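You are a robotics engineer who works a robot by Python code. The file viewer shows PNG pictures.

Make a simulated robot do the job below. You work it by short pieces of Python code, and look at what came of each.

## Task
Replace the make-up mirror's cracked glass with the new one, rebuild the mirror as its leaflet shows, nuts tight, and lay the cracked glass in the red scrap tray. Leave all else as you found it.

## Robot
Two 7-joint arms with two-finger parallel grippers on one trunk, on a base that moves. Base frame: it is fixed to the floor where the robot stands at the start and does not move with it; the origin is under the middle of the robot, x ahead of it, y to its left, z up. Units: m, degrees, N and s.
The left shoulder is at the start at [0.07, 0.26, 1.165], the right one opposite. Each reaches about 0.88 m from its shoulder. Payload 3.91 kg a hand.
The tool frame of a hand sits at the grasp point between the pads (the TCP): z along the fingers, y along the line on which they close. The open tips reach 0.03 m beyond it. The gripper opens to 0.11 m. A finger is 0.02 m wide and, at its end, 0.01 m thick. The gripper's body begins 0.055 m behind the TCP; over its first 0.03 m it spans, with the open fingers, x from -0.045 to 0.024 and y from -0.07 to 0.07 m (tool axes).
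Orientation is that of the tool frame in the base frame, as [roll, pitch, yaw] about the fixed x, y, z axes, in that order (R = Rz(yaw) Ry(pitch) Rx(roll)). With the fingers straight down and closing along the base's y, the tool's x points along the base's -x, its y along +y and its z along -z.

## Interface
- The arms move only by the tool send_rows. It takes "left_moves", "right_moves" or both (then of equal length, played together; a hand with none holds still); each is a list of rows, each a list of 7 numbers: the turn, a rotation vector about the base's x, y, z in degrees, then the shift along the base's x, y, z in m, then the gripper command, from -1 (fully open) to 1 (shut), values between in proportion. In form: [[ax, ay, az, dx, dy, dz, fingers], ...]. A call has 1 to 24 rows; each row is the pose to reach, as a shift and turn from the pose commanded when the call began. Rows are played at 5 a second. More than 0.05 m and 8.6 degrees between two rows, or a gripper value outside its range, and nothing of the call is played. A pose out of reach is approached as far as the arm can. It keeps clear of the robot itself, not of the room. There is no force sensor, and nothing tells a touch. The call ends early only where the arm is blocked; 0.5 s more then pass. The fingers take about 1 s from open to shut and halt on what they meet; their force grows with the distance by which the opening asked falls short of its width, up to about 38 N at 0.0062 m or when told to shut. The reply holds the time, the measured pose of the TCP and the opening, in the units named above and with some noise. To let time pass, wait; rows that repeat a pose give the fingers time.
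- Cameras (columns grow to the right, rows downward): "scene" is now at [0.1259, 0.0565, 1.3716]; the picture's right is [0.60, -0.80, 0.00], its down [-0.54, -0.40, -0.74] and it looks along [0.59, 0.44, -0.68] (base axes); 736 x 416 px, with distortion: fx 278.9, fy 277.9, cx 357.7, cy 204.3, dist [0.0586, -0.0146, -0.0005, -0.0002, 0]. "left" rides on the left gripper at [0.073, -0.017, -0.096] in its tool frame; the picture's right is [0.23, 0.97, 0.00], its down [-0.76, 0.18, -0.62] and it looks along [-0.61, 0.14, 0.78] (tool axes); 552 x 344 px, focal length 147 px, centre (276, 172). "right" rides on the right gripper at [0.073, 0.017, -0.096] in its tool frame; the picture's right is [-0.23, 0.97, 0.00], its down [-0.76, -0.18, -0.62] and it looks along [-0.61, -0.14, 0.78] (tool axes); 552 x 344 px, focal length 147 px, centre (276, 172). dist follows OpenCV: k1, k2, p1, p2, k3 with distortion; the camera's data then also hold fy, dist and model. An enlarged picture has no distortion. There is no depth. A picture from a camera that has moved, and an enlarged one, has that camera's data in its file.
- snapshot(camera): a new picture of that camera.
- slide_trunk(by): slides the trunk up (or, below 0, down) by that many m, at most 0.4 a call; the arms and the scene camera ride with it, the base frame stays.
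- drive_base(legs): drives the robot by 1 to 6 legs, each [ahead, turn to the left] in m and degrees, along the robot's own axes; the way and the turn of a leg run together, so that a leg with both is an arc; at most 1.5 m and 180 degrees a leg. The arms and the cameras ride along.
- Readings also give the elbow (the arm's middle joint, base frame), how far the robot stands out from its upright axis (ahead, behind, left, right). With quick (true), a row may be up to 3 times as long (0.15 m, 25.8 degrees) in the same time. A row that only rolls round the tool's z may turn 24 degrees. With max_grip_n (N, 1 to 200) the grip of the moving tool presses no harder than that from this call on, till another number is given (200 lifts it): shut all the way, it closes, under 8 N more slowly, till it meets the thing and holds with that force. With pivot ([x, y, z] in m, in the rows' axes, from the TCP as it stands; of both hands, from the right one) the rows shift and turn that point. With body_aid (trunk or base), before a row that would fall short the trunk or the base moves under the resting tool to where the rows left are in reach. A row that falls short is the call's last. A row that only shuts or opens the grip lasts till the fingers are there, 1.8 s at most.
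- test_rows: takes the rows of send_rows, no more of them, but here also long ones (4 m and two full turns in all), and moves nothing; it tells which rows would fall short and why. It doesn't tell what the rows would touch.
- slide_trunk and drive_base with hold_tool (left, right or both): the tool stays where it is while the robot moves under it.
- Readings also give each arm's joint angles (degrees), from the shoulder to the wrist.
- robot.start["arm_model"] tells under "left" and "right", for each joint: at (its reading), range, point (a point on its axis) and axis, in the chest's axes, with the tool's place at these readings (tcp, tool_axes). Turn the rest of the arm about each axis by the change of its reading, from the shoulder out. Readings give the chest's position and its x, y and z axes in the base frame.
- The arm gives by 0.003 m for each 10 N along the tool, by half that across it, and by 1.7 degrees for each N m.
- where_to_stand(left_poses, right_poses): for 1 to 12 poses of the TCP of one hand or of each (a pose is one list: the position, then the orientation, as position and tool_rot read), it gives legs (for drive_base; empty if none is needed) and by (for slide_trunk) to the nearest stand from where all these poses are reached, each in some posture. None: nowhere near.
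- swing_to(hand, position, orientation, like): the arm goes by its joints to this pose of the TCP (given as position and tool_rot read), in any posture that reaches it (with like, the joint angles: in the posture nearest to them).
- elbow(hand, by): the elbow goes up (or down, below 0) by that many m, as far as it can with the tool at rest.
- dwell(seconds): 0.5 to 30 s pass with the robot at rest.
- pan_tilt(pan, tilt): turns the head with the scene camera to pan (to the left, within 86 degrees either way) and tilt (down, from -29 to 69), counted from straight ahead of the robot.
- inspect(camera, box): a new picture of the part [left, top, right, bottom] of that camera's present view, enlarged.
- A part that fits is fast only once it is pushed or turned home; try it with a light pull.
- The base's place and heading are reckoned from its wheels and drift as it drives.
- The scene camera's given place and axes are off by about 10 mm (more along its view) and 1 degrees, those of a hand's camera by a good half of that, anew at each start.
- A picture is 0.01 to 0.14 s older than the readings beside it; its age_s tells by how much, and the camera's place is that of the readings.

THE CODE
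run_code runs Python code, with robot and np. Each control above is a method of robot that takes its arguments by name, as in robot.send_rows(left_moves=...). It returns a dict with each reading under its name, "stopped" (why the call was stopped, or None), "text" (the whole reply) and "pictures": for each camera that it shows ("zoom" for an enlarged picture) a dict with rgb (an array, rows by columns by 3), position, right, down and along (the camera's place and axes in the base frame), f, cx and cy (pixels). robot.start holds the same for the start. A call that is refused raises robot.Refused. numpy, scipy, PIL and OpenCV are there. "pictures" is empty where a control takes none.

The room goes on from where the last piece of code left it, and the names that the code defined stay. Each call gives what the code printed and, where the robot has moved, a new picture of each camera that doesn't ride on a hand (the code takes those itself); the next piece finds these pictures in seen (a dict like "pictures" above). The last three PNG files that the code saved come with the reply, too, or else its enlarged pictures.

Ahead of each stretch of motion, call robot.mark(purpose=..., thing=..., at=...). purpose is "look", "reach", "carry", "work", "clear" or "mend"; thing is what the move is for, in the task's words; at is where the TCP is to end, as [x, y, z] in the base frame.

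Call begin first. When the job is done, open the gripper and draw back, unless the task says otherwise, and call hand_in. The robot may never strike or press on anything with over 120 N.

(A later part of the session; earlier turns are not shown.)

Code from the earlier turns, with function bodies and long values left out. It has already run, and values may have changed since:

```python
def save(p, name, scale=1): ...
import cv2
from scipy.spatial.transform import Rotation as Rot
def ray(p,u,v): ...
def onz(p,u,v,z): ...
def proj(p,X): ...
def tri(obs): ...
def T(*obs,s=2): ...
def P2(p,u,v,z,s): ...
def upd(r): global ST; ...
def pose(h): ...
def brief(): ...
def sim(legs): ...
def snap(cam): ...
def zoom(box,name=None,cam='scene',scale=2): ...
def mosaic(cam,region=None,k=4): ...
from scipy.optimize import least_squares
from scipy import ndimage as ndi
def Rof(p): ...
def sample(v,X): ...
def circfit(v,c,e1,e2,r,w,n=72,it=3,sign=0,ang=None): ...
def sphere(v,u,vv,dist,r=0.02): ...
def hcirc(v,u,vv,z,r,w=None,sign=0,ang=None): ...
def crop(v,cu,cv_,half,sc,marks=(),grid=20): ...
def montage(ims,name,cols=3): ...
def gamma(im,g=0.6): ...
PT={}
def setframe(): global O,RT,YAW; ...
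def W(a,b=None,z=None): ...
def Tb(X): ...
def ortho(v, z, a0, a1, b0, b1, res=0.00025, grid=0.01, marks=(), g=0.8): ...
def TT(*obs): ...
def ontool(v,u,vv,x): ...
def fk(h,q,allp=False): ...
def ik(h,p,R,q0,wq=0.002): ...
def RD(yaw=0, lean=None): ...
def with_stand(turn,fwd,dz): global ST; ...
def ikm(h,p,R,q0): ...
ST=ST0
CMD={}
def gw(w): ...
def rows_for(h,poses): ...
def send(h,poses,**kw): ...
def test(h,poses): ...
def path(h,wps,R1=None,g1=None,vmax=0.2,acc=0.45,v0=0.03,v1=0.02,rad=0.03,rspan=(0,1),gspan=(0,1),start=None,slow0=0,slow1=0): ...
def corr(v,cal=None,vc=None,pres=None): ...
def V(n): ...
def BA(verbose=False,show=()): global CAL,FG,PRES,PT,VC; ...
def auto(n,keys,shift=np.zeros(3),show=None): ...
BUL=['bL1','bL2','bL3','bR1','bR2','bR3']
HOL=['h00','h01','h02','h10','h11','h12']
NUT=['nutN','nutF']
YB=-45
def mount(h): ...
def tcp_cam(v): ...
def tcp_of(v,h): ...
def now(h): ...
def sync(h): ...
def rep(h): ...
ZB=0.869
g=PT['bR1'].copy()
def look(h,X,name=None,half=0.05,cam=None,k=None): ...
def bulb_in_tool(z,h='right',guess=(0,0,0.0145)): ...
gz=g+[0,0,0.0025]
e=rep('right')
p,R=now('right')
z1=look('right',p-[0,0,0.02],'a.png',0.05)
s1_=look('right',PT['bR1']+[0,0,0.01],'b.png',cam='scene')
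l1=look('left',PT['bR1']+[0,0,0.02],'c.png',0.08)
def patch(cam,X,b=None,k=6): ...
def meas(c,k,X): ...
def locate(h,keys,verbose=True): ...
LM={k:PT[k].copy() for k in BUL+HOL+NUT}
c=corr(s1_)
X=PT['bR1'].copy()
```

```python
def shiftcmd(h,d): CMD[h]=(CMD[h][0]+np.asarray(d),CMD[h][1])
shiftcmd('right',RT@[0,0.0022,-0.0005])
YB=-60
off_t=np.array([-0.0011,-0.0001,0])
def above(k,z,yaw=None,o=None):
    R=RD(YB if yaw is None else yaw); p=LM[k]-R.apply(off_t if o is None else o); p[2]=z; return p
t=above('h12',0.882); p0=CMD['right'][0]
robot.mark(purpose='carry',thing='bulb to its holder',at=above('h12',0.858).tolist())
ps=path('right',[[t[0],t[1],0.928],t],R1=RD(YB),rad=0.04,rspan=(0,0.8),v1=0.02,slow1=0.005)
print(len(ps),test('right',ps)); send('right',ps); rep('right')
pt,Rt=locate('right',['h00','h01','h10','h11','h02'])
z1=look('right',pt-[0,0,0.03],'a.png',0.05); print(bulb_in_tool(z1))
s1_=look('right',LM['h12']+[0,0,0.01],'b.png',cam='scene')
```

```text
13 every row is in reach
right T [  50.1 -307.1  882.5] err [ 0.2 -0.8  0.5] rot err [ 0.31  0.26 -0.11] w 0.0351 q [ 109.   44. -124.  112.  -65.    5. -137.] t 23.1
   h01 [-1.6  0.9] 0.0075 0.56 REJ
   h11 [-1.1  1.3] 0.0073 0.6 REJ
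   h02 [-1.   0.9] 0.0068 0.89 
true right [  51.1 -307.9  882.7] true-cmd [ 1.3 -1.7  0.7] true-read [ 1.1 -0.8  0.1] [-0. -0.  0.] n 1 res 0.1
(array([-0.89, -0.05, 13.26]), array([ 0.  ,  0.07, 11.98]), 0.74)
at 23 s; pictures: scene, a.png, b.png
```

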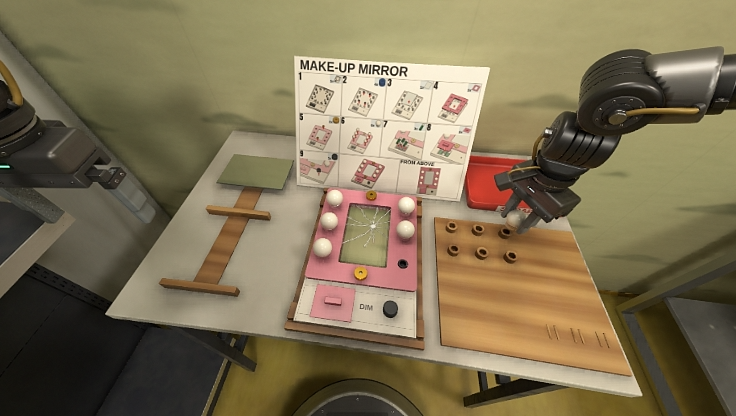

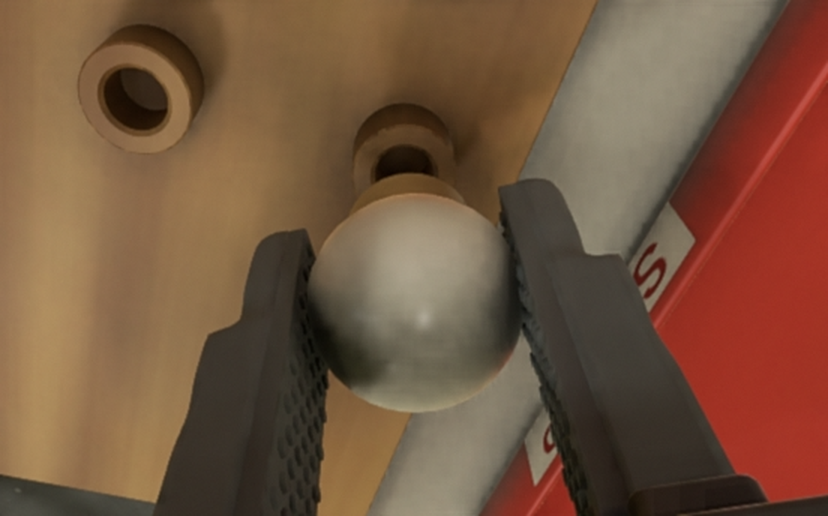

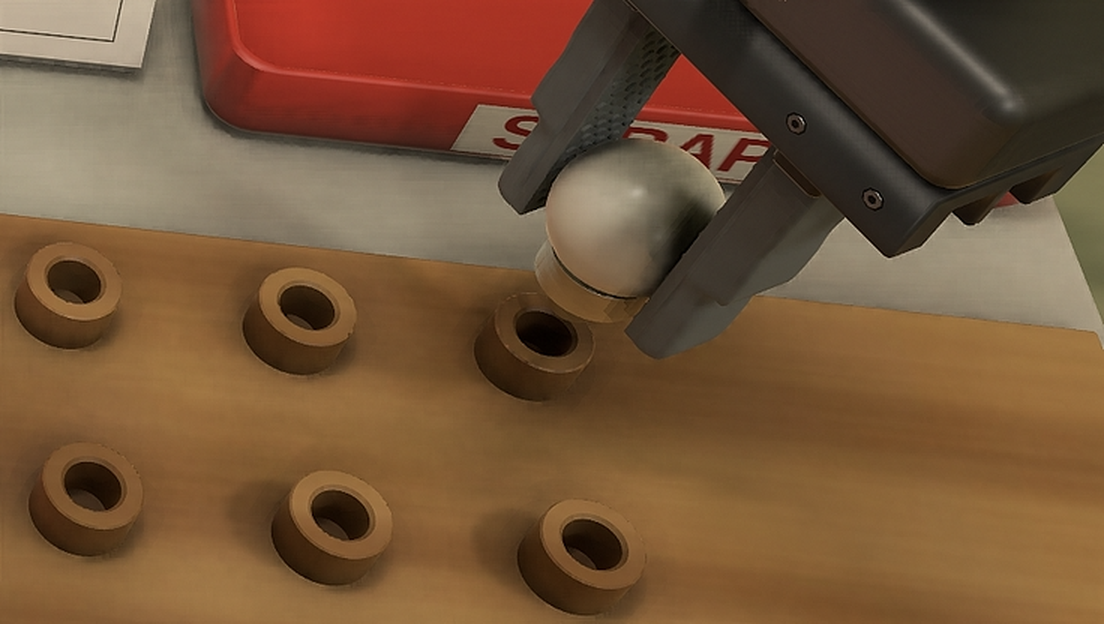

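```python
def scene_fix(keys,b=None):
    # local correction of the head camera from known landmarks: returns shift to add to the camera position
    b=b or snap('scene'); ds=[]
    for k in keys:
        z=patch('scene',LM[k],b); c=corr(z); uv,a,q,ok=meas(c,k,LM[k])
        if ok: ds.append(LM[k]-onz(c,*uv,LM[k][2]))
    ds=np.array(ds); return np.median(ds,0),b,len(ds)
def scene_bulb(X,keys):
    d,b,n=scene_fix(keys); c=corr(patch('scene',X,b)); c['position']=c['position']+d
    uv,a,q=sphere(c,*proj(c,X)[0],np.linalg.norm(X-c['position']),0.0191)
    return onz(c,*uv,X[2]),q,d,n
Xb=pt+Rt.apply([-0.0009,0,0.0133]); print('hand says',((Xb-LM['h12'])@RT*1000).round(1))
Xs,q,d,n=scene_bulb(Xb,['h11','h02','h01']); print('scene says',((Xs-LM['h12'])@RT*1000).round(1),q,d,n)
```

```text
hand says [ 1.2 -1.4 50. ]
scene says [ 0.1 -1.2 50. ] 0.6111111111111112 [-0.0003  0.0005  0.    ] 3
at 23 s; pictures: 234_zoom.png, 235_zoom.png, 236_zoom.png
```

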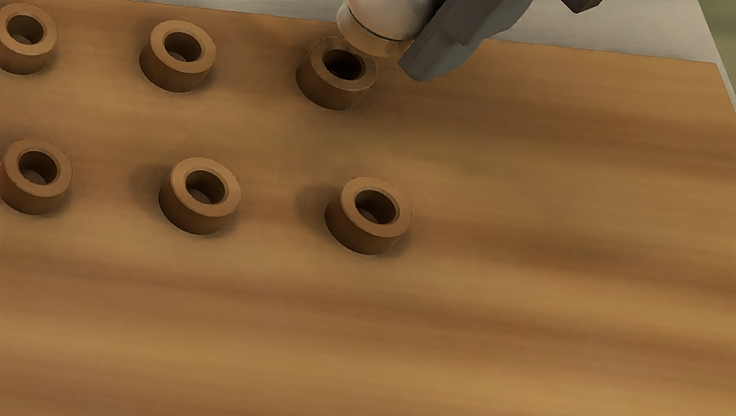

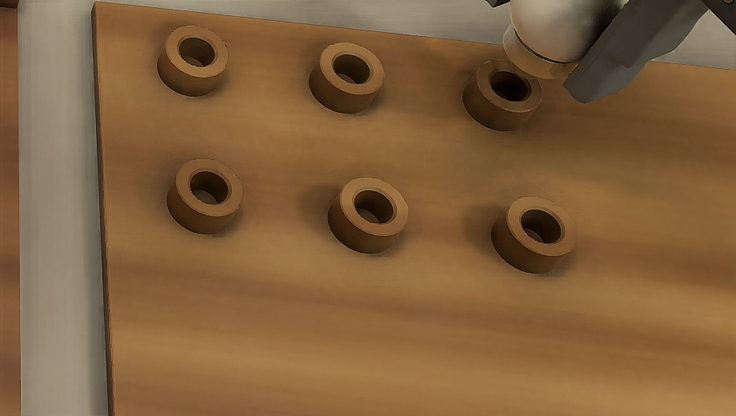

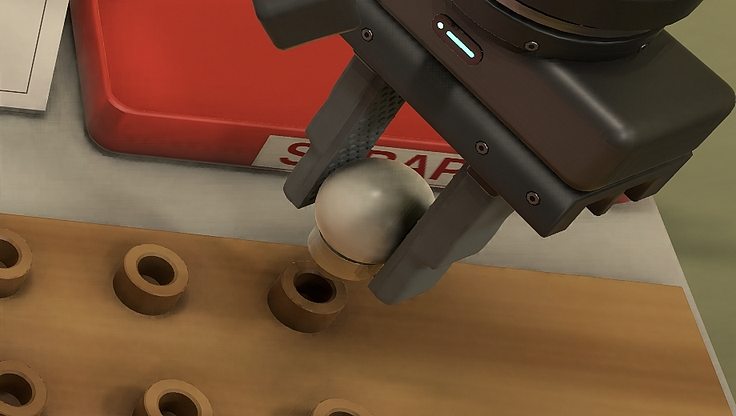

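```python
shiftcmd('right',RT@[0.0007,-0.0012,0.0005])
send('right',path('right',[above('h12',0.875),above('h12',0.865)],vmax=0.03,rad=0.003)); e=rep('right')
if e[2]<1.5:
    send('right',path('right',[above('h12',0.8595)],vmax=0.02)); e=rep('right')
pt,Rt=locate('right',['h01','h11','h02'])
z1=look('right',pt-[0,0,0.03],'a.png',0.05); print(bulb_in_tool(z1))
s1_=look('right',LM['h12']+[0,0,0.01],'b.png',cam='scene')
```

```text
right T [  50.3 -306.8  863.2] err [ 0.5 -0.5 -1.8] rot err [ 0.19  0.17 -0.07] w 0.0351 q [ 106.   43. -125.  111.  -64.    3. -138.] t 24.2
right T [  49.6 -307.1  861.1] err [-0.2 -0.8  1.6] rot err [ 0.17  0.16 -0.07] w 0.0351 q [ 106.   43. -125.  111.  -64.    3. -138.] t 24.9
   h01 [-1.4 -0.1] 0.0069 0.86 
   h11 [-1.   0.1] 0.0073 0.6 REJ
   h02 [-1.4 -0.9] 0.0069 0.92 
true right [  50.6 -307.1  859.5] true-cmd [ 0.7 -0.8 -0. ] true-read [ 0.9  0.  -1.7] [ 0.   -0.01  0.  ] n 2 res 0.1
(array([-0.85, -0.03, 13.16]), array([ 0.  ,  0.09, 11.93]), 0.79)
at 25 s; pictures: scene, a.png, b.png
```

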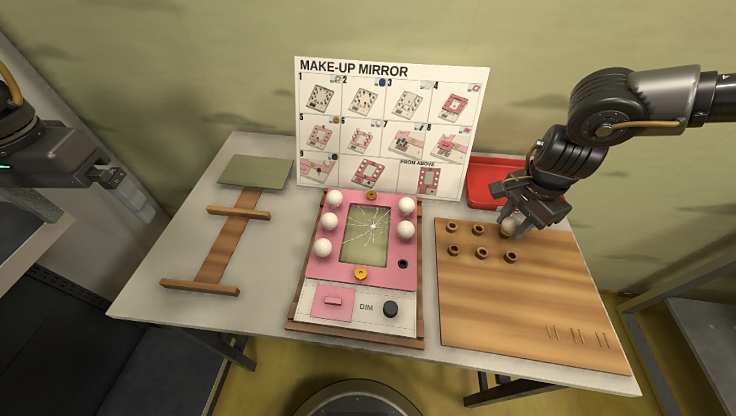

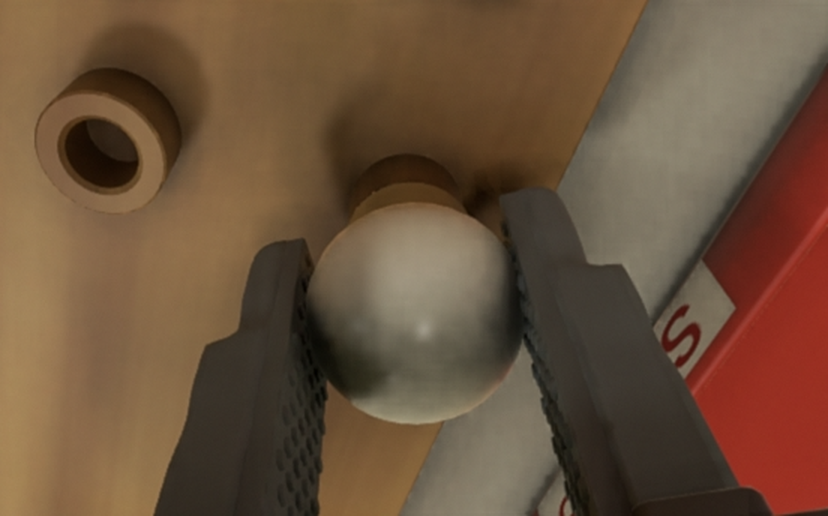

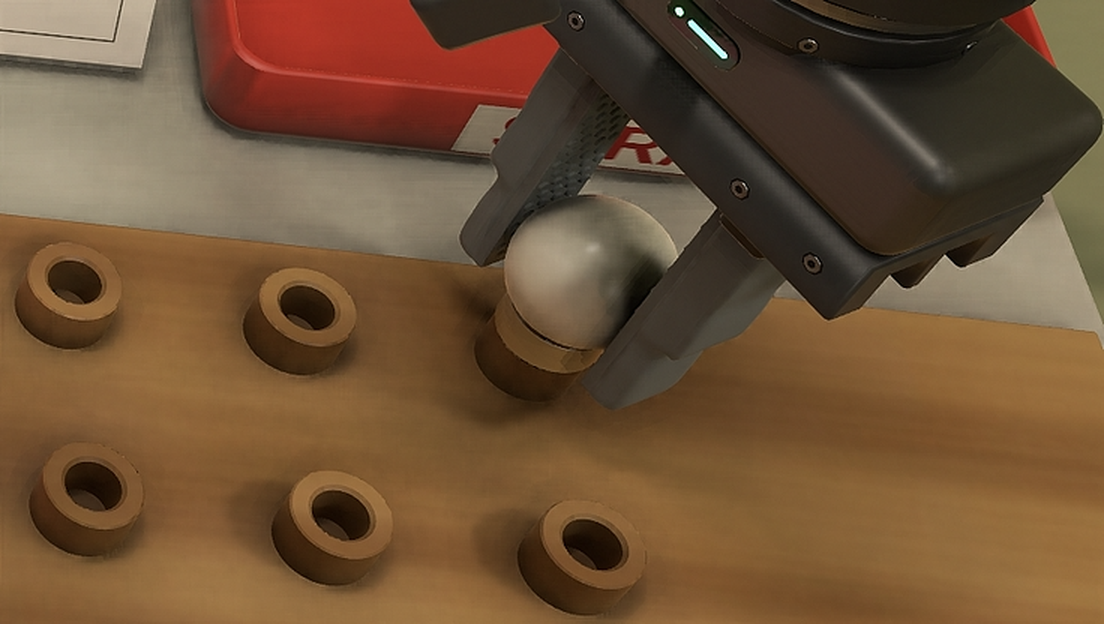

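```python
def P3(p,z): return np.array([p[0],p[1],z])
def release_to(h,wopen,wps,R1=None,g1=None,mark=None,**kw):
    p,R=CMD[h]
    robot.mark(purpose='clear',thing=mark[0],at=np.array(wps[0]).tolist())
    send(h,[(p,R,gw(wopen))])
    robot.mark(purpose='reach',thing=mark[1],at=np.array(wps[-1]).tolist())
    return send(h,path(h,wps,R1=R1,g1=g1,**kw))
off_t=np.zeros(3)
p=CMD['right'][0]; g=above('bR2',ZB)-RT@[-0.0005,0.001,0]
release_to('right',0.05,[P3(p,0.925),P3(g,0.925),g],mark=('bulb in its holder','middle right bulb'),rad=0.025,v1=0.02,slow1=0.003); rep('right')
send('right',[(g,RD(YB),gw(0.02))],max_grip_n=22); rep('right')
z0=look('right',LM['bR2'],None,0.04); print(bulb_in_tool(z0))
pt,Rt=locate('right',['nutN','bL1','bL2','bL3','nutF','h00'])
robot.mark(purpose='work',thing='middle right bulb',at=(g+[0,0,0.005]).tolist())
send('right',[(g+[0,0,dz],RD(YB),gw(0.02)) for dz in(0.0018,0.0036,0.005)]); rep('right')
pt,Rt=locate('right',['nutN','bL1','bL2','bL3','nutF','h00'])
z1=look('right',LM['bR2'],'a.png',0.04); print(bulb_in_tool(z1)); s1_=look('right',LM['h12']+[0,0,0.01],'b.png',cam='scene')
```

```text
right T [  1.6 -84.5 871.1] err [ 1.  -1.1  2.1] rot err [ 0.05  0.2  -0.18] w 0.0501 q [ 102.   13. -115.  110.  -65.    4. -107.] t 28.1
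right T [  1.8 -84.5 871.5] err [ 1.2 -1.1  2.5] rot err [ 0.03  0.25 -0.18] w 0.0358 q [ 102.   13. -115.  110.  -65.    4. -107.] t 29.5
(array([ 2.29, -0.14, 15.24]), array([ 0.  , -0.47, 18.76]), 0.89)
   nutF [1.3 0.1] 0.0026 0.32 REJ
   h00 [-0.8  0.6] 0.0078 0.32 REJ
true right [  1.8 -84.5 871.5] true-cmd [ 1.2 -1.1  2.5] true-read [0. 0. 0.] [0. 0. 0.] n 0 res None
right T [  1.  -84.6 875.2] err [ 0.4 -1.2  1.2] rot err [ 0.11  0.15 -0.08] w 0.0358 q [ 103.   13. -114.  110.  -66.    5. -107.] t 30.5
   nutF [ 0.3 -0.3] 0.0034 1.0 
   h00 [-0.9 -0. ] 0.0065 0.21 REJ
true right [  0.8 -84.3 875.1] true-cmd [ 0.2 -0.9  1.1] true-read [-0.2  0.3 -0.1] [-0.  0.  0.] n 1 res 0.0
(array([ 2.45, -0.1 , 15.  ]), array([ 0.  , -0.44, 18.76]), 0.78)
at 31 s; pictures: scene, a.png, b.png
```

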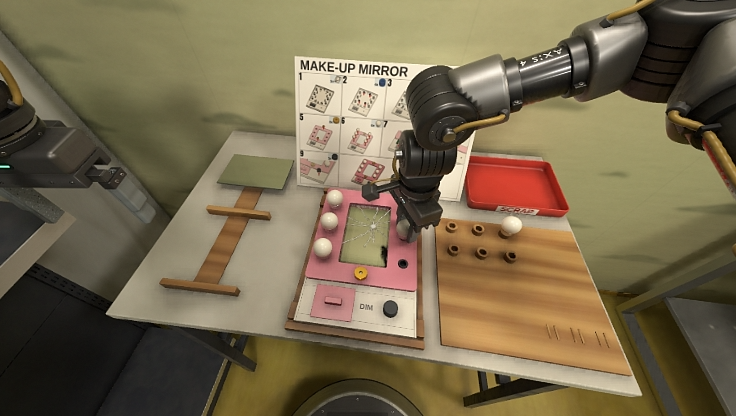

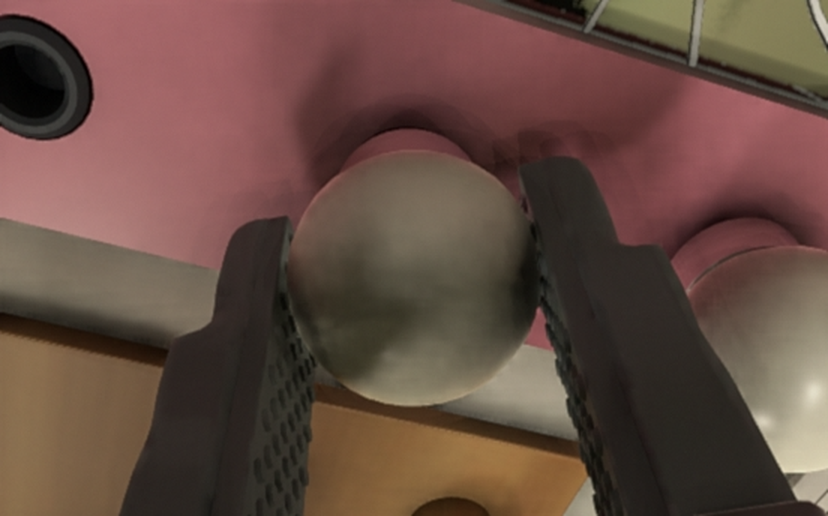

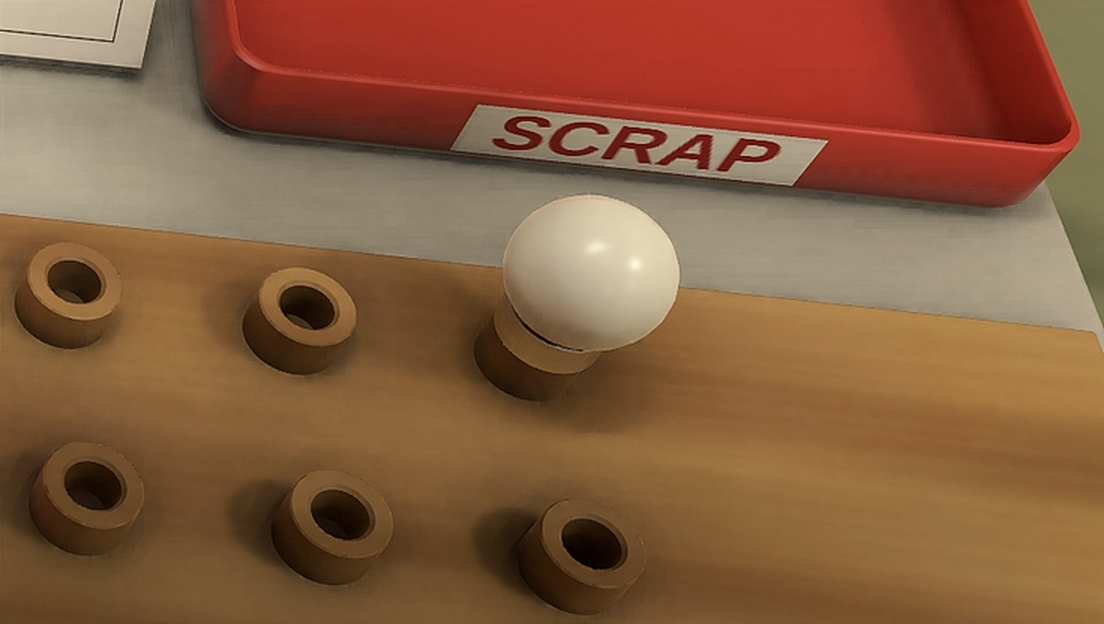

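```python
shiftcmd('right',RT@[0.0004,-0.0009,0.0006])
d,b,n=scene_fix(['h11','h02','h01']); X=LM['h12']+[0,0,0.026]; c=corr(patch('scene',X,b)); c['position']=c['position']+d
uv,a,q=sphere(c,*proj(c,X)[0],np.linalg.norm(X-c['position']),0.0191); o,dr=ray(c,*uv); t=((X-o)[:2]@dr[:2])/(dr[:2]@dr[:2]); print('rest',Tb(o+t*dr)*1000,q)
ZH=(o+t*dr)[2]
def inhand():
    p,R=CMD['right']; z=look('right',p+R.apply([0,0,0.0145]),None,0.04); return bulb_in_tool(z)[0]/1000
def to_holder(k,free,zc=0.925,ob=None):
    global off_t,OB
    OB=inhand() if ob is None else ob; off_t=np.array([OB[0],OB[1],0]); p=CMD['right'][0]
    t=above(k,ZH+OB[2]+0.018)
    robot.mark(purpose='carry',thing='bulb to its holder',at=above(k,ZH+OB[2]).tolist())
    send('right',path('right',[P3(p,zc),P3(t,zc),t],R1=RD(YB),rad=[0.022,0.025],v0=0.05,v1=0.02,slow1=0.003)); rep('right')
    pt,Rt=locate('right',free,verbose=True); Xb=pt+Rt.apply(OB); eh=(Xb-LM[k])@RT
    Xs,q,d,n=scene_bulb(Xb,[x for x in HOL if x in FREE and x!=k]+['nutN']); es=(Xs-LM[k])@RT
    print('OB',OB*1000,'hand says',(eh*1000).round(1),'scene says',(es*1000).round(1),round(q,2),n)
    return eh,es,q
def seat_holder(k,e):
    shiftcmd('right',RT@[e[0],e[1],0]); z=ZH+OB[2]
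    send('right',path('right',[above(k,z+0.014),above(k,z+0.0003)],vmax=0.03,rad=0.002,v1=0.015)); rep('right')
    print('in hand',inhand()*1000); FREE.remove(k)
FREE=['h00','h01','h02','h10','h11']
eh,es,q=to_holder('h02',['h00','h01','h10','h11'])
z1=look('right',CMD['right'][0]-[0,0,0.03],'a.png',0.05)
```

```text
rest [  50.1516 -307.4724  846.4338] 0.9166666666666666
right T [  -8.4 -308.3  878.8] err [ 0.3  1.1 -0.7] rot err [ 0.2  -0.02 -0.04] w 0.0358 q [ 108.   48. -123.  125.  -67.   -0. -128.] t 33.0
   h01 [-0.9  1.3] 0.0072 0.57 REJ
   h10 [-0.4  1. ] 0.0068 0.64 
   h11 [-0.4  1. ] 0.0068 0.82 
true right [  -8.  -309.3  878.8] true-cmd [ 0.6  0.1 -0.6] true-read [ 0.4 -1.   0.1] [-0.   -0.   -0.01] n 2 res 0.0
OB [ 2.41 -0.07 15.04] hand says [ 0.6  0.1 44.4] scene says [ 0.8  0.  44.4] 0.76 5
at 33 s; pictures: scene, a.png
```

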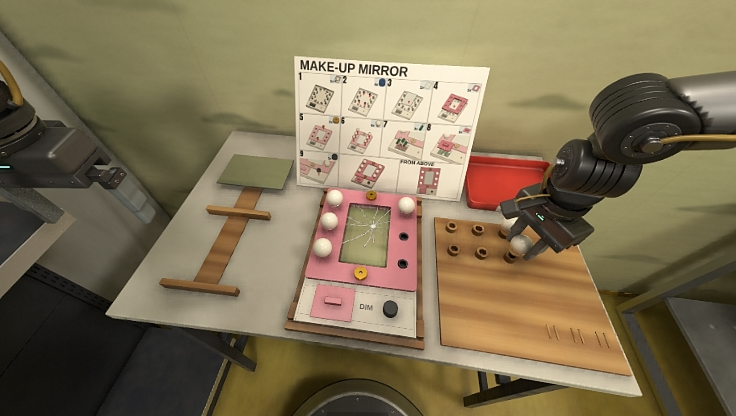

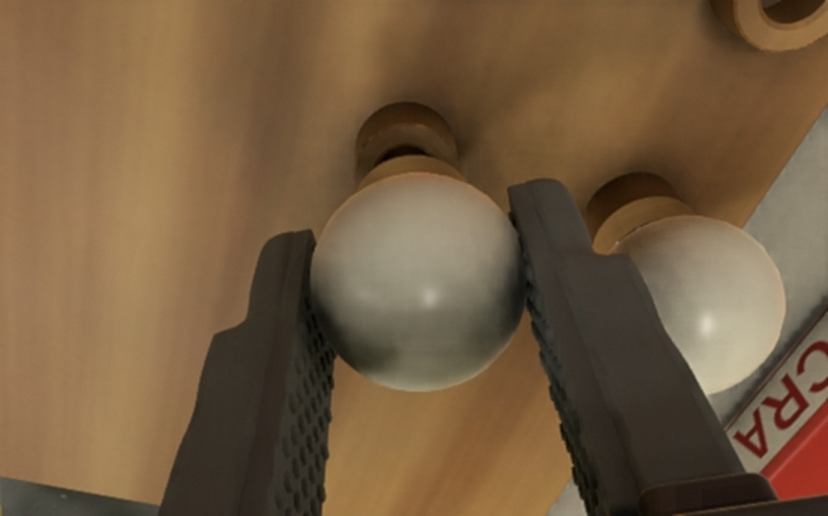

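```python
def fetch_bulb(k,name,zc=0.912):
    global off_t
    off_t=np.zeros(3); p=CMD['right'][0]; g=above(k,ZB)
    release_to('right',0.05,[P3(p,zc+0.005),P3(g,zc+0.008),g],mark=('bulb in its holder',name),rad=0.022,v0=0.05,v1=0.02,slow1=0.003)
    send('right',[(g,RD(YB),gw(0.02))],max_grip_n=22); rep('right')
    ob=inhand(); print('in hand',ob*1000)
    assert 0.033<ST['right_gripper_width']<0.038 and abs(ob[0])<0.005
    robot.mark(purpose='work',thing=name,at=(g+[0,0,0.008]).tolist())
    send('right',[(g+[0,0,dz],RD(YB),gw(0.02)) for dz in(0.002,0.005,0.008)]); e=rep('right'); ob2=inhand(); print('in hand',ob2*1000)
    assert e[2]>-3.5 and abs(ob2[2]-ob[2])<0.002
    return ob2
seat_holder('h02',(eh+es)/2)
ob=fetch_bulb('bR3','far right bulb')
eh,es,q=to_holder('h11',['h00','h01','h10'],zc=0.912,ob=ob)
z1=look('right',CMD['right'][0]-[0,0,0.03],'a.png',0.05)
```

```text
right T [  -9.7 -308.1  861.3] err [-1.   1.2 -0.5] rot err [ 0.05  0.19 -0.18] w 0.0358 q [ 106.   47. -123.  124.  -66.   -3. -129.] t 34.1
in hand [ 2.32 -0.07 15.07]
right T [ 63.5 -81.3 869.4] err [-2.9  1.1  0.4] rot err [ 0.1   0.08 -0.14] w 0.0358 q [ 101.   12. -116.   95.  -65.    9. -120.] t 38.7
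in hand [-1.75 -0.07 14.37]
right T [ 64.1 -82.4 877.8] err [-2.2 -0.1  0.8] rot err [ 0.29 -0.01 -0.15] w 0.0358 q [ 102.   12. -116.   95.  -66.   10. -120.] t 39.6
in hand [-1.74 -0.09 14.38]
right T [  48.1 -247.4  879.9] err [-1.3  0.   1.1] rot err [ 0.15  0.06 -0.18] w 0.0358 q [ 107.   36. -122.  112.  -65.    5. -129.] t 41.7
   h00 [-1.1  0.2] 0.0079 0.97 REJ
   h01 [-1.  -0.3] 0.0068 0.92 
   h10 [-0.8  0.4] 0.0073 0.6 REJ
true right [  49.1 -247.2  879.6] true-cmd [-0.4  0.2  0.8] true-read [ 1.   0.1 -0.3] [ 0. -0. -0.] n 1 res 0.1
OB [-1.74 -0.09 14.38] hand says [-0.4  0.2 45.9] scene says [-1.2  0.3 45.9] 0.61 4
at 42 s; pictures: scene, a.png
```

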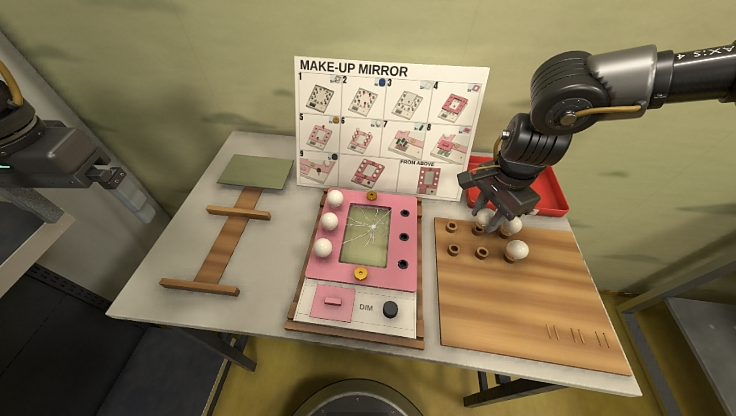

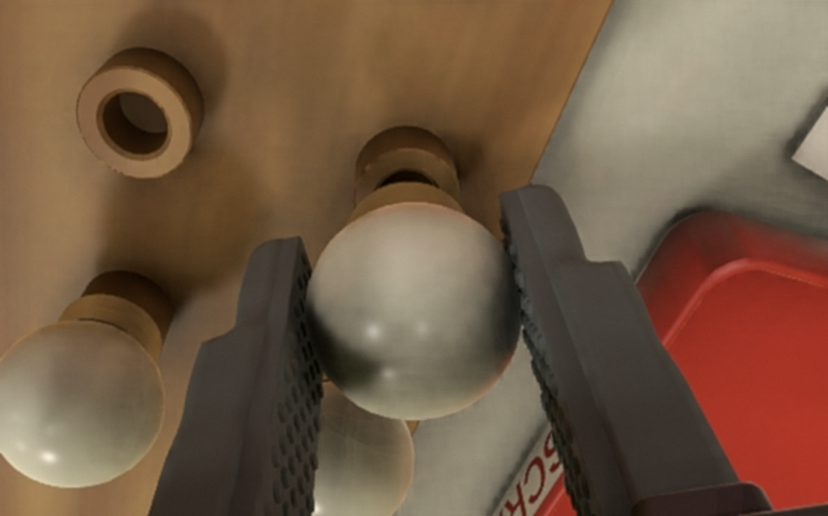

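```python
seat_holder('h11',(eh+es)/2)
ob=fetch_bulb('bL1','near left bulb')
eh,es,q=to_holder('h01',['h00','h10'],zc=0.912,ob=ob)
z1=look('right',CMD['right'][0]-[0,0,0.03],'a.png',0.05)
```

```text
right T [  50.7 -247.4  861.2] err [1.3 0.  0. ] rot err [ 0.08  0.1  -0.19] w 0.0358 q [ 104.   35. -122.  110.  -64.    3. -130.] t 42.9
in hand [-1.7  -0.07 14.11]
right T [-67.7  81.4 868.8] err [-1.5 -0.9 -0.2] rot err [-0.05  0.1  -0.12] w 0.0356 q [ 101.  -13. -111.   95.  -66.    9.  -95.] t 48.4
in hand [-1.54 -0.04 13.05]
right T [-67.5  81.9 877.4] err [-1.3 -0.4  0.4] rot err [ 0.05  0.23 -0.14] w 0.0356 q [ 102.  -13. -110.   95.  -66.   10.  -94.] t 49.5
in hand [-1.42  0.04 12.88]
right T [ -10.6 -249.1  876.1] err [ 0.2 -1.3 -1.3] rot err [-0.    0.11 -0.17] w 0.0356 q [ 106.   38. -120.  125.  -66.   -0. -119.] t 52.3
   h00 [-0.9 -0.5] 0.0072 0.61 REJ
   h10 [-0.5 -0.9] 0.0068 0.81 
true right [ -10.1 -248.2  876.2] true-cmd [ 0.6 -0.5 -1.1] true-read [0.4 0.9 0.2] [ 0. -0.  0.] n 1 res 0.0
OB [-1.42  0.04 12.88] hand says [ 0.5 -0.5 44. ] scene says [ 0.6 -0.4 44. ] 0.68 3
at 52 s; pictures: scene, a.png
```

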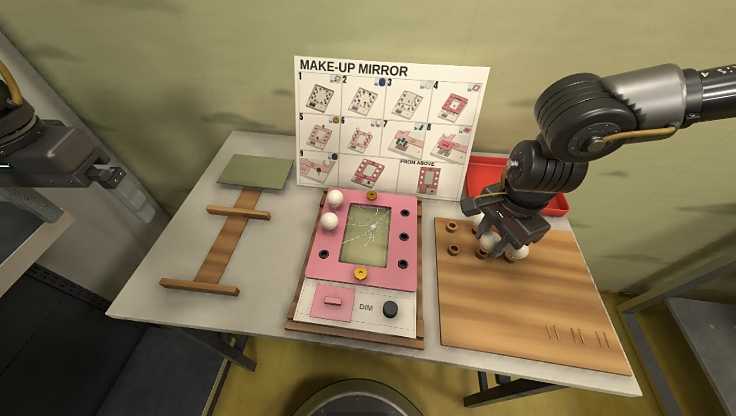

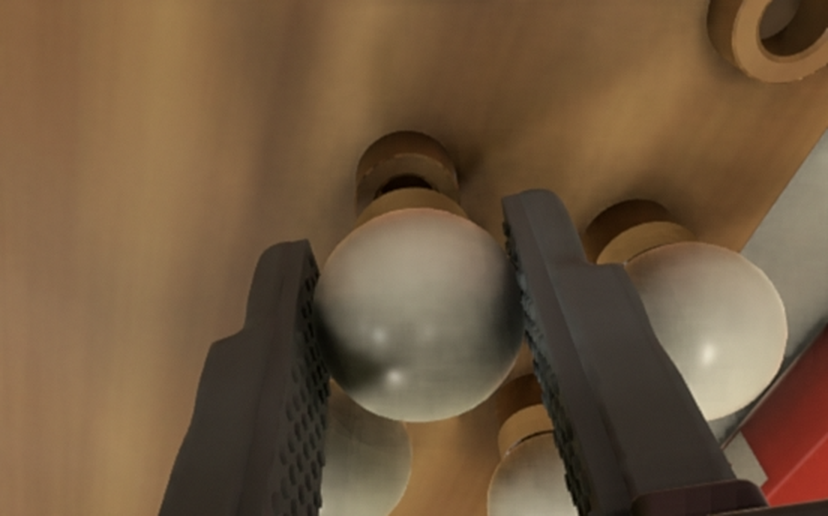

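```python
seat_holder('h01',(eh+es)/2)
ob=fetch_bulb('bL2','middle left bulb')
off_t=np.zeros(3); print(test('right',[(above('bL3',0.92),RD(YB),0),(above('bL3',ZB),RD(YB),0)]))
eh,es,q=to_holder('h10',['h00'],zc=0.912,ob=ob)
z1=look('right',CMD['right'][0]-[0,0,0.03],'a.png',0.05)
```

```text
right T [ -11.5 -247.3  858.4] err [-0.8  0.5 -1.2] rot err [ 0.04  0.09 -0.1 ] w 0.0356 q [ 104.   38. -120.  124.  -66.   -3. -119.] t 53.5
in hand [-1.47 -0.03 12.93]
right T [ -0.8  82.9 866.8] err [-0.8  0.6 -2.2] rot err [-0.07  0.18 -0.04] w 0.0361 q [ 100.  -12. -113.   82.  -66.   14. -108.] t 58.8
in hand [-2.09 -0.09 11.95]
right T [ -2.6  83.  876.5] err [-2.6  0.7 -0.5] rot err [-0.06  0.31 -0.11] w 0.0361 q [ 101.  -12. -113.   82.  -66.   14. -108.] t 59.9
in hand [-1.97 -0.03 11.74]
every row is in reach
right T [  46.  -187.8  874.8] err [-3.2  1.2 -1.4] rot err [ 0.12 -0.03 -0.04] w 0.0361 q [ 105.   27. -120.  109.  -64.    5. -123.] t 62.4
   h00 [-2.4 -0.5] 0.0076 0.6 REJ
true right [  46.  -187.8  874.8] true-cmd [-3.2  1.2 -1.4] true-read [0. 0. 0.] [0. 0. 0.] n 0 res None
OB [-1.97 -0.03 11.74] hand says [-3.2  1.2 43.7] scene says [-1.8 -0.5 43.7] 0.56 2
at 62 s; pictures: scene, a.png
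```

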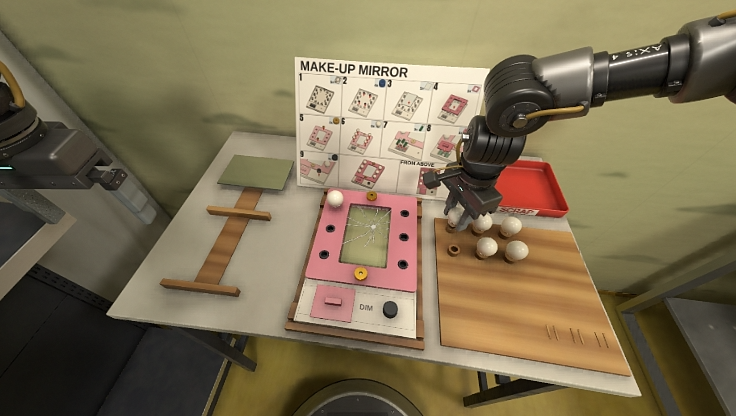

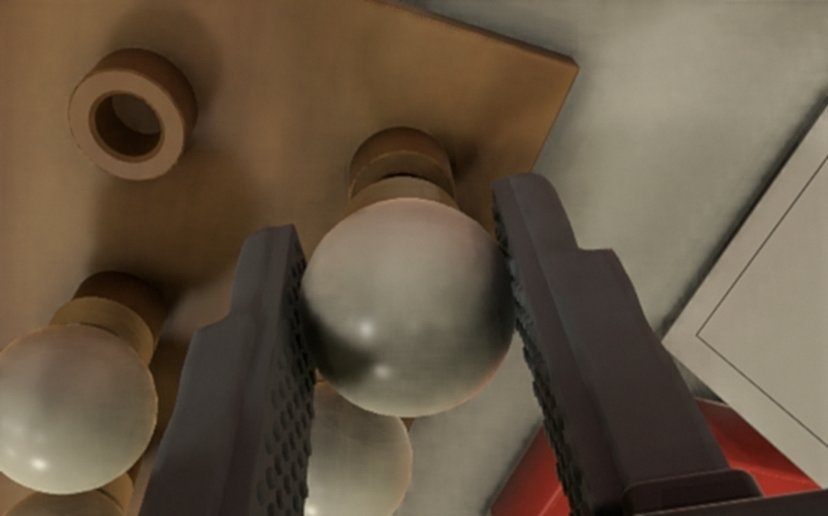

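```python
def ringscore(c,X,z,radii,span=0.004,step=0.0001,signs=None):
    # best centre of concentric horizontal circles by summed radial gradient
    R=max(r for r,_ in radii)+span+0.001; xs=np.arange(-R,R+step/2,step); A,B=np.meshgrid(xs,xs,indexing='ij'); S=0
    for r,dz in radii:
        I=sample(c,np.stack([X[0]+A,X[1]+B,np.full_like(A,z+dz)],-1)).astype(np.float32).mean(2); I=np.log(I+12); I=ndi.gaussian_filter(I,1.5)
        gx,gy=np.gradient(I); gx=np.clip(gx,-0.04,0.04); gy=np.clip(gy,-0.04,0.04)
        n=int((r+0.0005)/step); k=np.arange(-n,n+1)*step; a,b=np.meshgrid(k,k,indexing='ij'); rr=np.hypot(a,b)+1e-9; w=np.exp(-((rr-r)/0.00012)**2/2); w/=w.sum()
        S=S+cv2.filter2D(gx,-1,(w*a/rr).astype(np.float32))+cv2.filter2D(gy,-1,(w*b/rr).astype(np.float32))
    S[(np.abs(A)>span)|(np.abs(B)>span)]=-9; i,j=np.unravel_index(np.argmax(S),S.shape)
    return np.array([X[0]+xs[i],X[1]+xs[j],z]),float(S[i,j])
RSOCK=0.0107
def meas(c,k,X):
    u,w=proj(c,X)[0]
    if k[0]=='b': dd=np.linalg.norm(X-c['position']); uv,a,q=sphere(c,u,w,dd,0.0191); ok=q>0.6 and abs(a*dd-0.0191)<0.0005; return uv,a*dd,q,ok
    rad={'h':[(0.0068,0)],'n':[(0.00335,0)],'s':[(RSOCK,0)]}[k[0]]
    Y,q=ringscore(c,X,X[2],rad); return proj(c,Y)[0],rad[0][0],q*100,q>0.008
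for k in BUL: LM['s'+k[1:]]=P3(PT[k],0.8282)
pt,Rt=locate('right',['h00','sR3','sR2','sR1']); Xb=pt+Rt.apply(OB); eh=(Xb-LM['h10'])@RT
Xs,q,d,n=scene_bulb(Xb,['h00','nutN','sR1','sR2']); es=(Xs-LM['h10'])@RT
print(eh*1000,es*1000,q,d,n)
```

```text
h00 [-2.   0.3] 0.0068 4.87 
   sR3 [-2.2  0.2] 0.0107 2.89 
true right [  48.1 -188.1  875. ] true-cmd [-1.2  1.  -1.2] true-read [ 2.  -0.2  0.2] [ 0.   -0.   -0.01] n 2 res 0.0
[-1.1731  0.9954 43.9021] [-1.5015 -0.4697 43.9021] 0.5555555555555556 [0.     0.0003 0.    ] 4
at 62 s; pictures: 381_zoom.png, 382_zoom.png, 383_zoom.png
```

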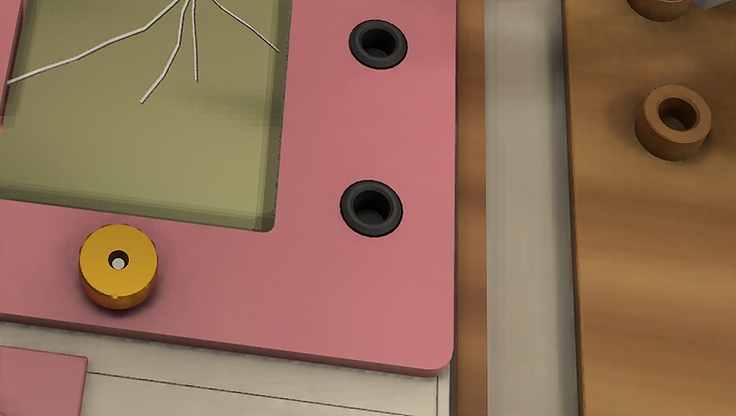

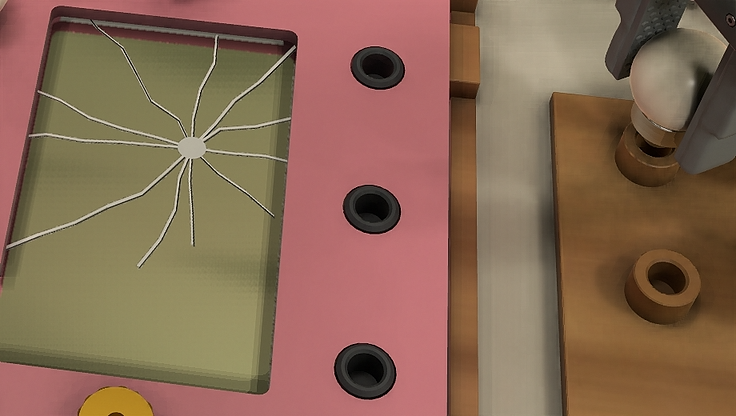

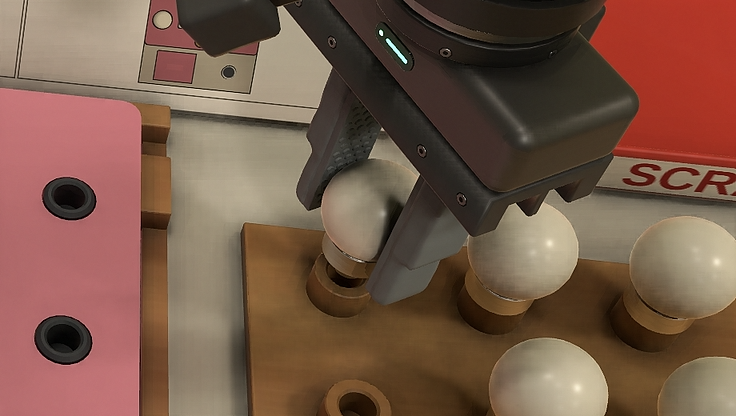

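```python
seat_holder('h10',0.75*eh+0.25*es)
ob=fetch_bulb('bL3','far left bulb')
eh,es,q=to_holder('h00',['sR1','sR2','sR3','nutN'],zc=0.912,ob=ob)
z1=look('right',CMD['right'][0]-[0,0,0.03],'a.png',0.05)
```

```text
right T [  48.3 -189.7  859.1] err [-0.9 -0.7  0.6] rot err [ 0.16  0.04 -0.06] w 0.0361 q [ 103.   27. -120.  108.  -63.    4. -124.] t 63.5
in hand [-2.1   0.01 11.93]
right T [ 65.1  82.7 871.2] err [-1.2  0.4  2.2] rot err [ 0.27  0.23 -0.  ] w 0.0359 q [ 100.  -14. -118.   65.  -65.   21. -121.] t 68.3
in hand [-1.93 -0.02 14.53]
right T [ 64.9  83.4 876.9] err [-1.4  1.1 -0.1] rot err [0.37 0.35 0.09] w 0.0359 q [ 101.  -14. -118.   66.  -66.   22. -121.] t 69.4
in hand [-1.91 -0.02 14.48]
right T [ -11.1 -189.5  876.9] err [-0.1 -0.4 -2. ] rot err [0.25 0.04 0.  ] w 0.0359 q [ 105.   29. -118.  122.  -66.    0. -112.] t 72.0
   sR3 [-2.3 -0.7] 0.0107 4.88 
true right [  -9.7 -189.2  878. ] true-cmd [ 1.3 -0.1 -0.9] true-read [1.4 0.3 1.2] [ 0.01 -0.01 -0.01] n 1 res 0.0
OB [-1.91 -0.02 14.48] hand says [ 1.3 -0.1 44.2] scene says [ 0.2 -0.3 44.2] 0.62 1
at 72 s; pictures: scene, a.png
```

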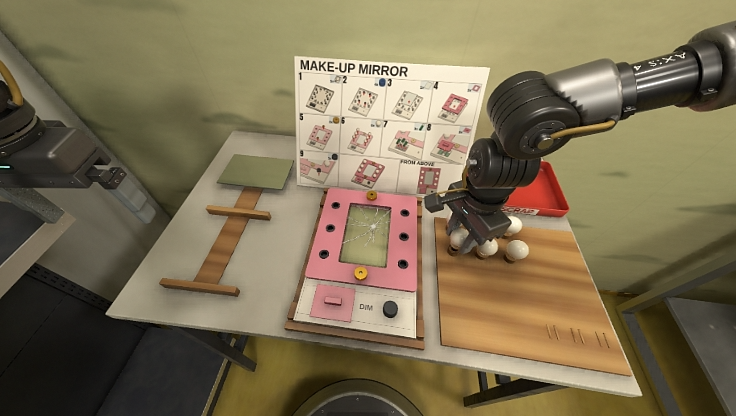

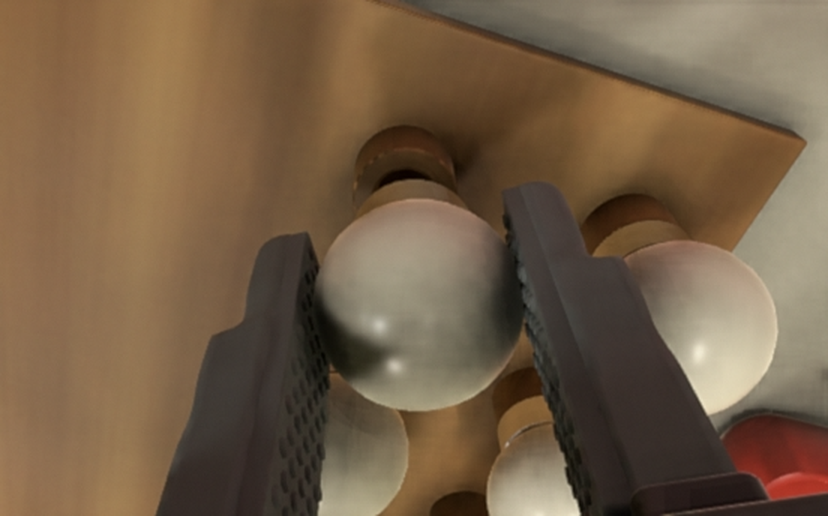

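```python
seat_holder('h00',(eh+es)/2)
def rows_for(h,poses):
    p0,R0=CMD[h]; out=[]; prev=np.zeros(3)
    for p,R,g in poses:
        rv=np.degrees((R*R0.inv()).as_rotvec()); n=np.linalg.norm(rv)
        if n>1e-6:
            c=[rv*(1+k*360/n) for k in(-2,-1,0,1)]; rv=min(c,key=lambda x:np.linalg.norm(x-prev))
        prev=rv; out.append([*rv.tolist(),*(np.asarray(p)-p0).tolist(),float(g)])
    return out
def ypath(h,wps,y0,y1,rate=22,span=(0.1,0.9),**kw):
    # path with a yaw sweep of any size (for quick rows)
    vm=kw.pop('vmax',0.2)
    while True:
        ps=path(h,wps,vmax=vm,**kw); n=len(ps)
        f=np.clip((np.arange(1,n+1)/n-span[0])/(span[1]-span[0]),0,1); f=0.6*f+0.4*f*f*(3-2*f)
        ys=y0+(y1-y0)*f
        if np.abs(np.diff(np.r_[y0,ys])).max()<=rate: break
        vm*=0.93
    return [(p,RD(y),g) for (p,R,g),y in zip(ps,ys)]
def q7at(h,p,yaw):
    q,e,m=ikm(h,p,RD(yaw).as_matrix(),np.array(ST[h+'_joint angles'])); return q.round(),e
print(q7at('right',P3(LM['nutN'],0.86),-90))
p=CMD['right'][0]; Y0=-305; t=P3(LM['nutN'],0.888)
robot.mark(purpose='clear',thing='bulb in its holder',at=P3(p,0.915).tolist())
send('right',[(p,RD(YB),gw(0.05))])
robot.mark(purpose='reach',thing='near nut',at=P3(t,0.86).tolist())
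up=path('right',[P3(p,0.905)],v0=0.05,v1=0.12,vmax=0.15)
ps=up+ypath('right',[P3(p,0.92),P3(t,0.92),t],YB,Y0,span=(0.0,0.92),g1=gw(0.042),rad=0.02,v0=0.1,v1=0.02,start=up[-1])
print(len(ps),test('right',ps))
send('right',ps,quick=True); rep('right')
pt,Rt=locate('right',['nutN','sR1','sR2','sL1','sL2','nutF'])
z1=look('right',LM['nutN'],'a.png',0.05); s1_=look('right',LM['h01']+[0,0,0.02],'b.png',cam='scene',half=0.08)
```

```text
right T [ -12.7 -189.6  861.1] err [-1.8 -0.5 -0.1] rot err [ 0.22  0.05 -0.01] w 0.0359 q [ 103.   28. -118.  122.  -65.   -2. -112.] t 73.1
in hand [-1.88 -0.01 14.42]
(array([ 101.,   -4., -112.,  116.,  -64.,    1.,  -55.]), np.float64(0.0001428687456455174))
17 every row is in reach
right T [-103.5   -0.6  886.5] err [-1.2 -0.6 -1.5] rot err [-0.19  0.29  0.25] w 0.0428 q [ 101.   -2. -106.  117.  -70.    3.  160.] t 77.5
   nutN [-0.4 -0. ] 0.0034 4.6 
   sR1 [-1.3 -0. ] 0.0107 4.97 
   sR2 [-1.7 -0.1] 0.0107 4.95 
   sL1 [-1.  -1.1] 0.0107 4.92 
   sL2 [-1.3 -1.2] 0.0107 3.36 
   nutF [ 0.7 -0.2] 0.0034 2.25 
true right [-103.    -0.5  887.3] true-cmd [-0.6 -0.5 -0.7] true-read [0.6 0.1 0.9] [-0.01  0.05  0.13] n 6 res 5.8
at 78 s; pictures: scene, a.png, b.png
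```

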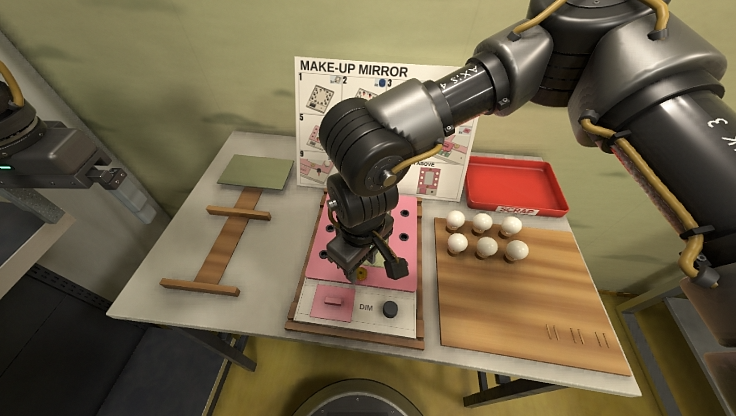

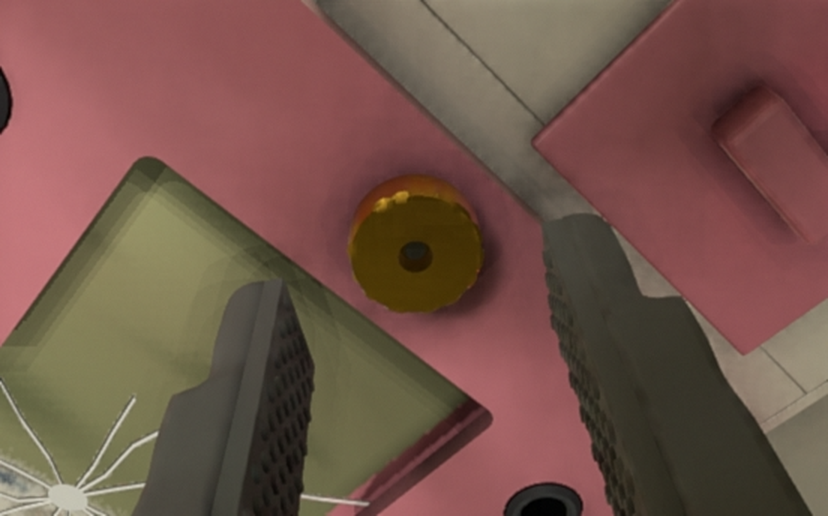

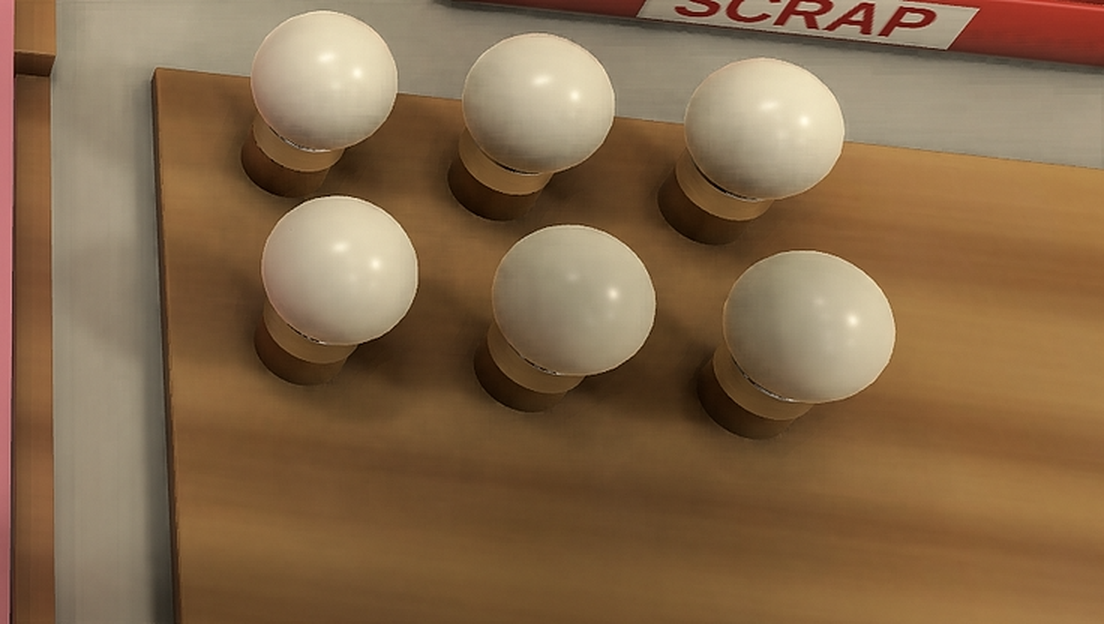

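```python
d,b,n=scene_fix(['nutF']); bh=snap('right'); bl=snap('left')
for k in['sR1','sR2','sL1','sL2','sL3','sR3','nutF']:
    ob=[];txt=[]
    for cam,bb in(('scene',b),('right',bh),('left',bl)):
        z=patch(cam,LM[k],bb)
        if z is None: continue
        c=corr(z); uv,a,q,ok=meas(c,k,LM[k]); txt.append((cam,((onz(c,*uv,LM[k][2])-LM[k])@RT*1000).round(1)[:2].tolist(),round(q,1)))
    print(k,txt)
def nut_in_tool(z,ztop):
    # nut hole centre in the tool frame, given the height of its top in the tool frame
    c=corr(z); p,R=tcp_cam(z); X=p+R@[0,0,ztop]; Y,q=ringscore(c,X,X[2],[(0.00335,0)],span=0.005)
    return (R.T@(Y-p)*1000).round(2),round(q*100,1)
shiftcmd('right',RT@[-0.0008,-0.0006,-0.0005])
ZN=0.8602; g=P3(LM['nutN'],ZN)
send('right',path('right',[g],vmax=0.06,g1=gw(0.036))); rep('right')
send('right',[(g,RD(Y0),1)],max_grip_n=200); rep('right')
z0=look('right',LM['nutN'],'a.png',0.035); print(nut_in_tool(z0,ZN-0.8388))
```

```text
sR1 [('scene', [-0.5, -0.1], 1.2), ('right', [-1.3, -0.0], 5.0), ('left', [0.1, 2.1], 1.4)]
sR2 [('scene', [-0.7, -0.2], 5.0), ('right', [-1.7, -0.1], 5.0), ('left', [-0.4, 1.9], 4.9)]
sL1 [('scene', [-0.0, -0.4], 3.5), ('right', [-1.0, -1.1], 4.9), ('left', [-0.1, 1.4], 4.9)]
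sL2 [('scene', [-0.3, -0.6], 4.9), ('right', [-1.3, -1.2], 3.4), ('left', [-0.4, 1.3], 4.9)]
sL3 [('scene', [-3.7, 1.1], 1.3), ('right', [3.0, 2.2], 0.1), ('left', [-0.7, 1.1], 4.9)]
sR3 [('scene', [-0.9, -0.4], 5.0), ('right', [-1.9, -0.1], 4.8), ('left', [-0.7, 1.7], 4.8)]
nutF [('scene', [-3.3, 2.3], 1.1), ('right', [0.5, -0.3], 2.3), ('left', [0.7, -0.0], 4.8)]
right T [-102.     2.2  859.4] err [ 0.4  2.3 -0.8] rot err [-0.26  0.31  0.21] w 0.0408 q [  98.   -3. -108.  115.  -70.    0.  159.] t 78.9
right T [-101.8    2.1  859.3] err [ 0.5  2.1 -0.9] rot err [-0.32  0.22  0.19] w 0.0246 q [  98.   -3. -108.  115.  -70.   -0.  159.] t 79.5
(array([ 0.25, -0.03, 21.4 ]), 4.6)
at 80 s; pictures: scene, a.png
```

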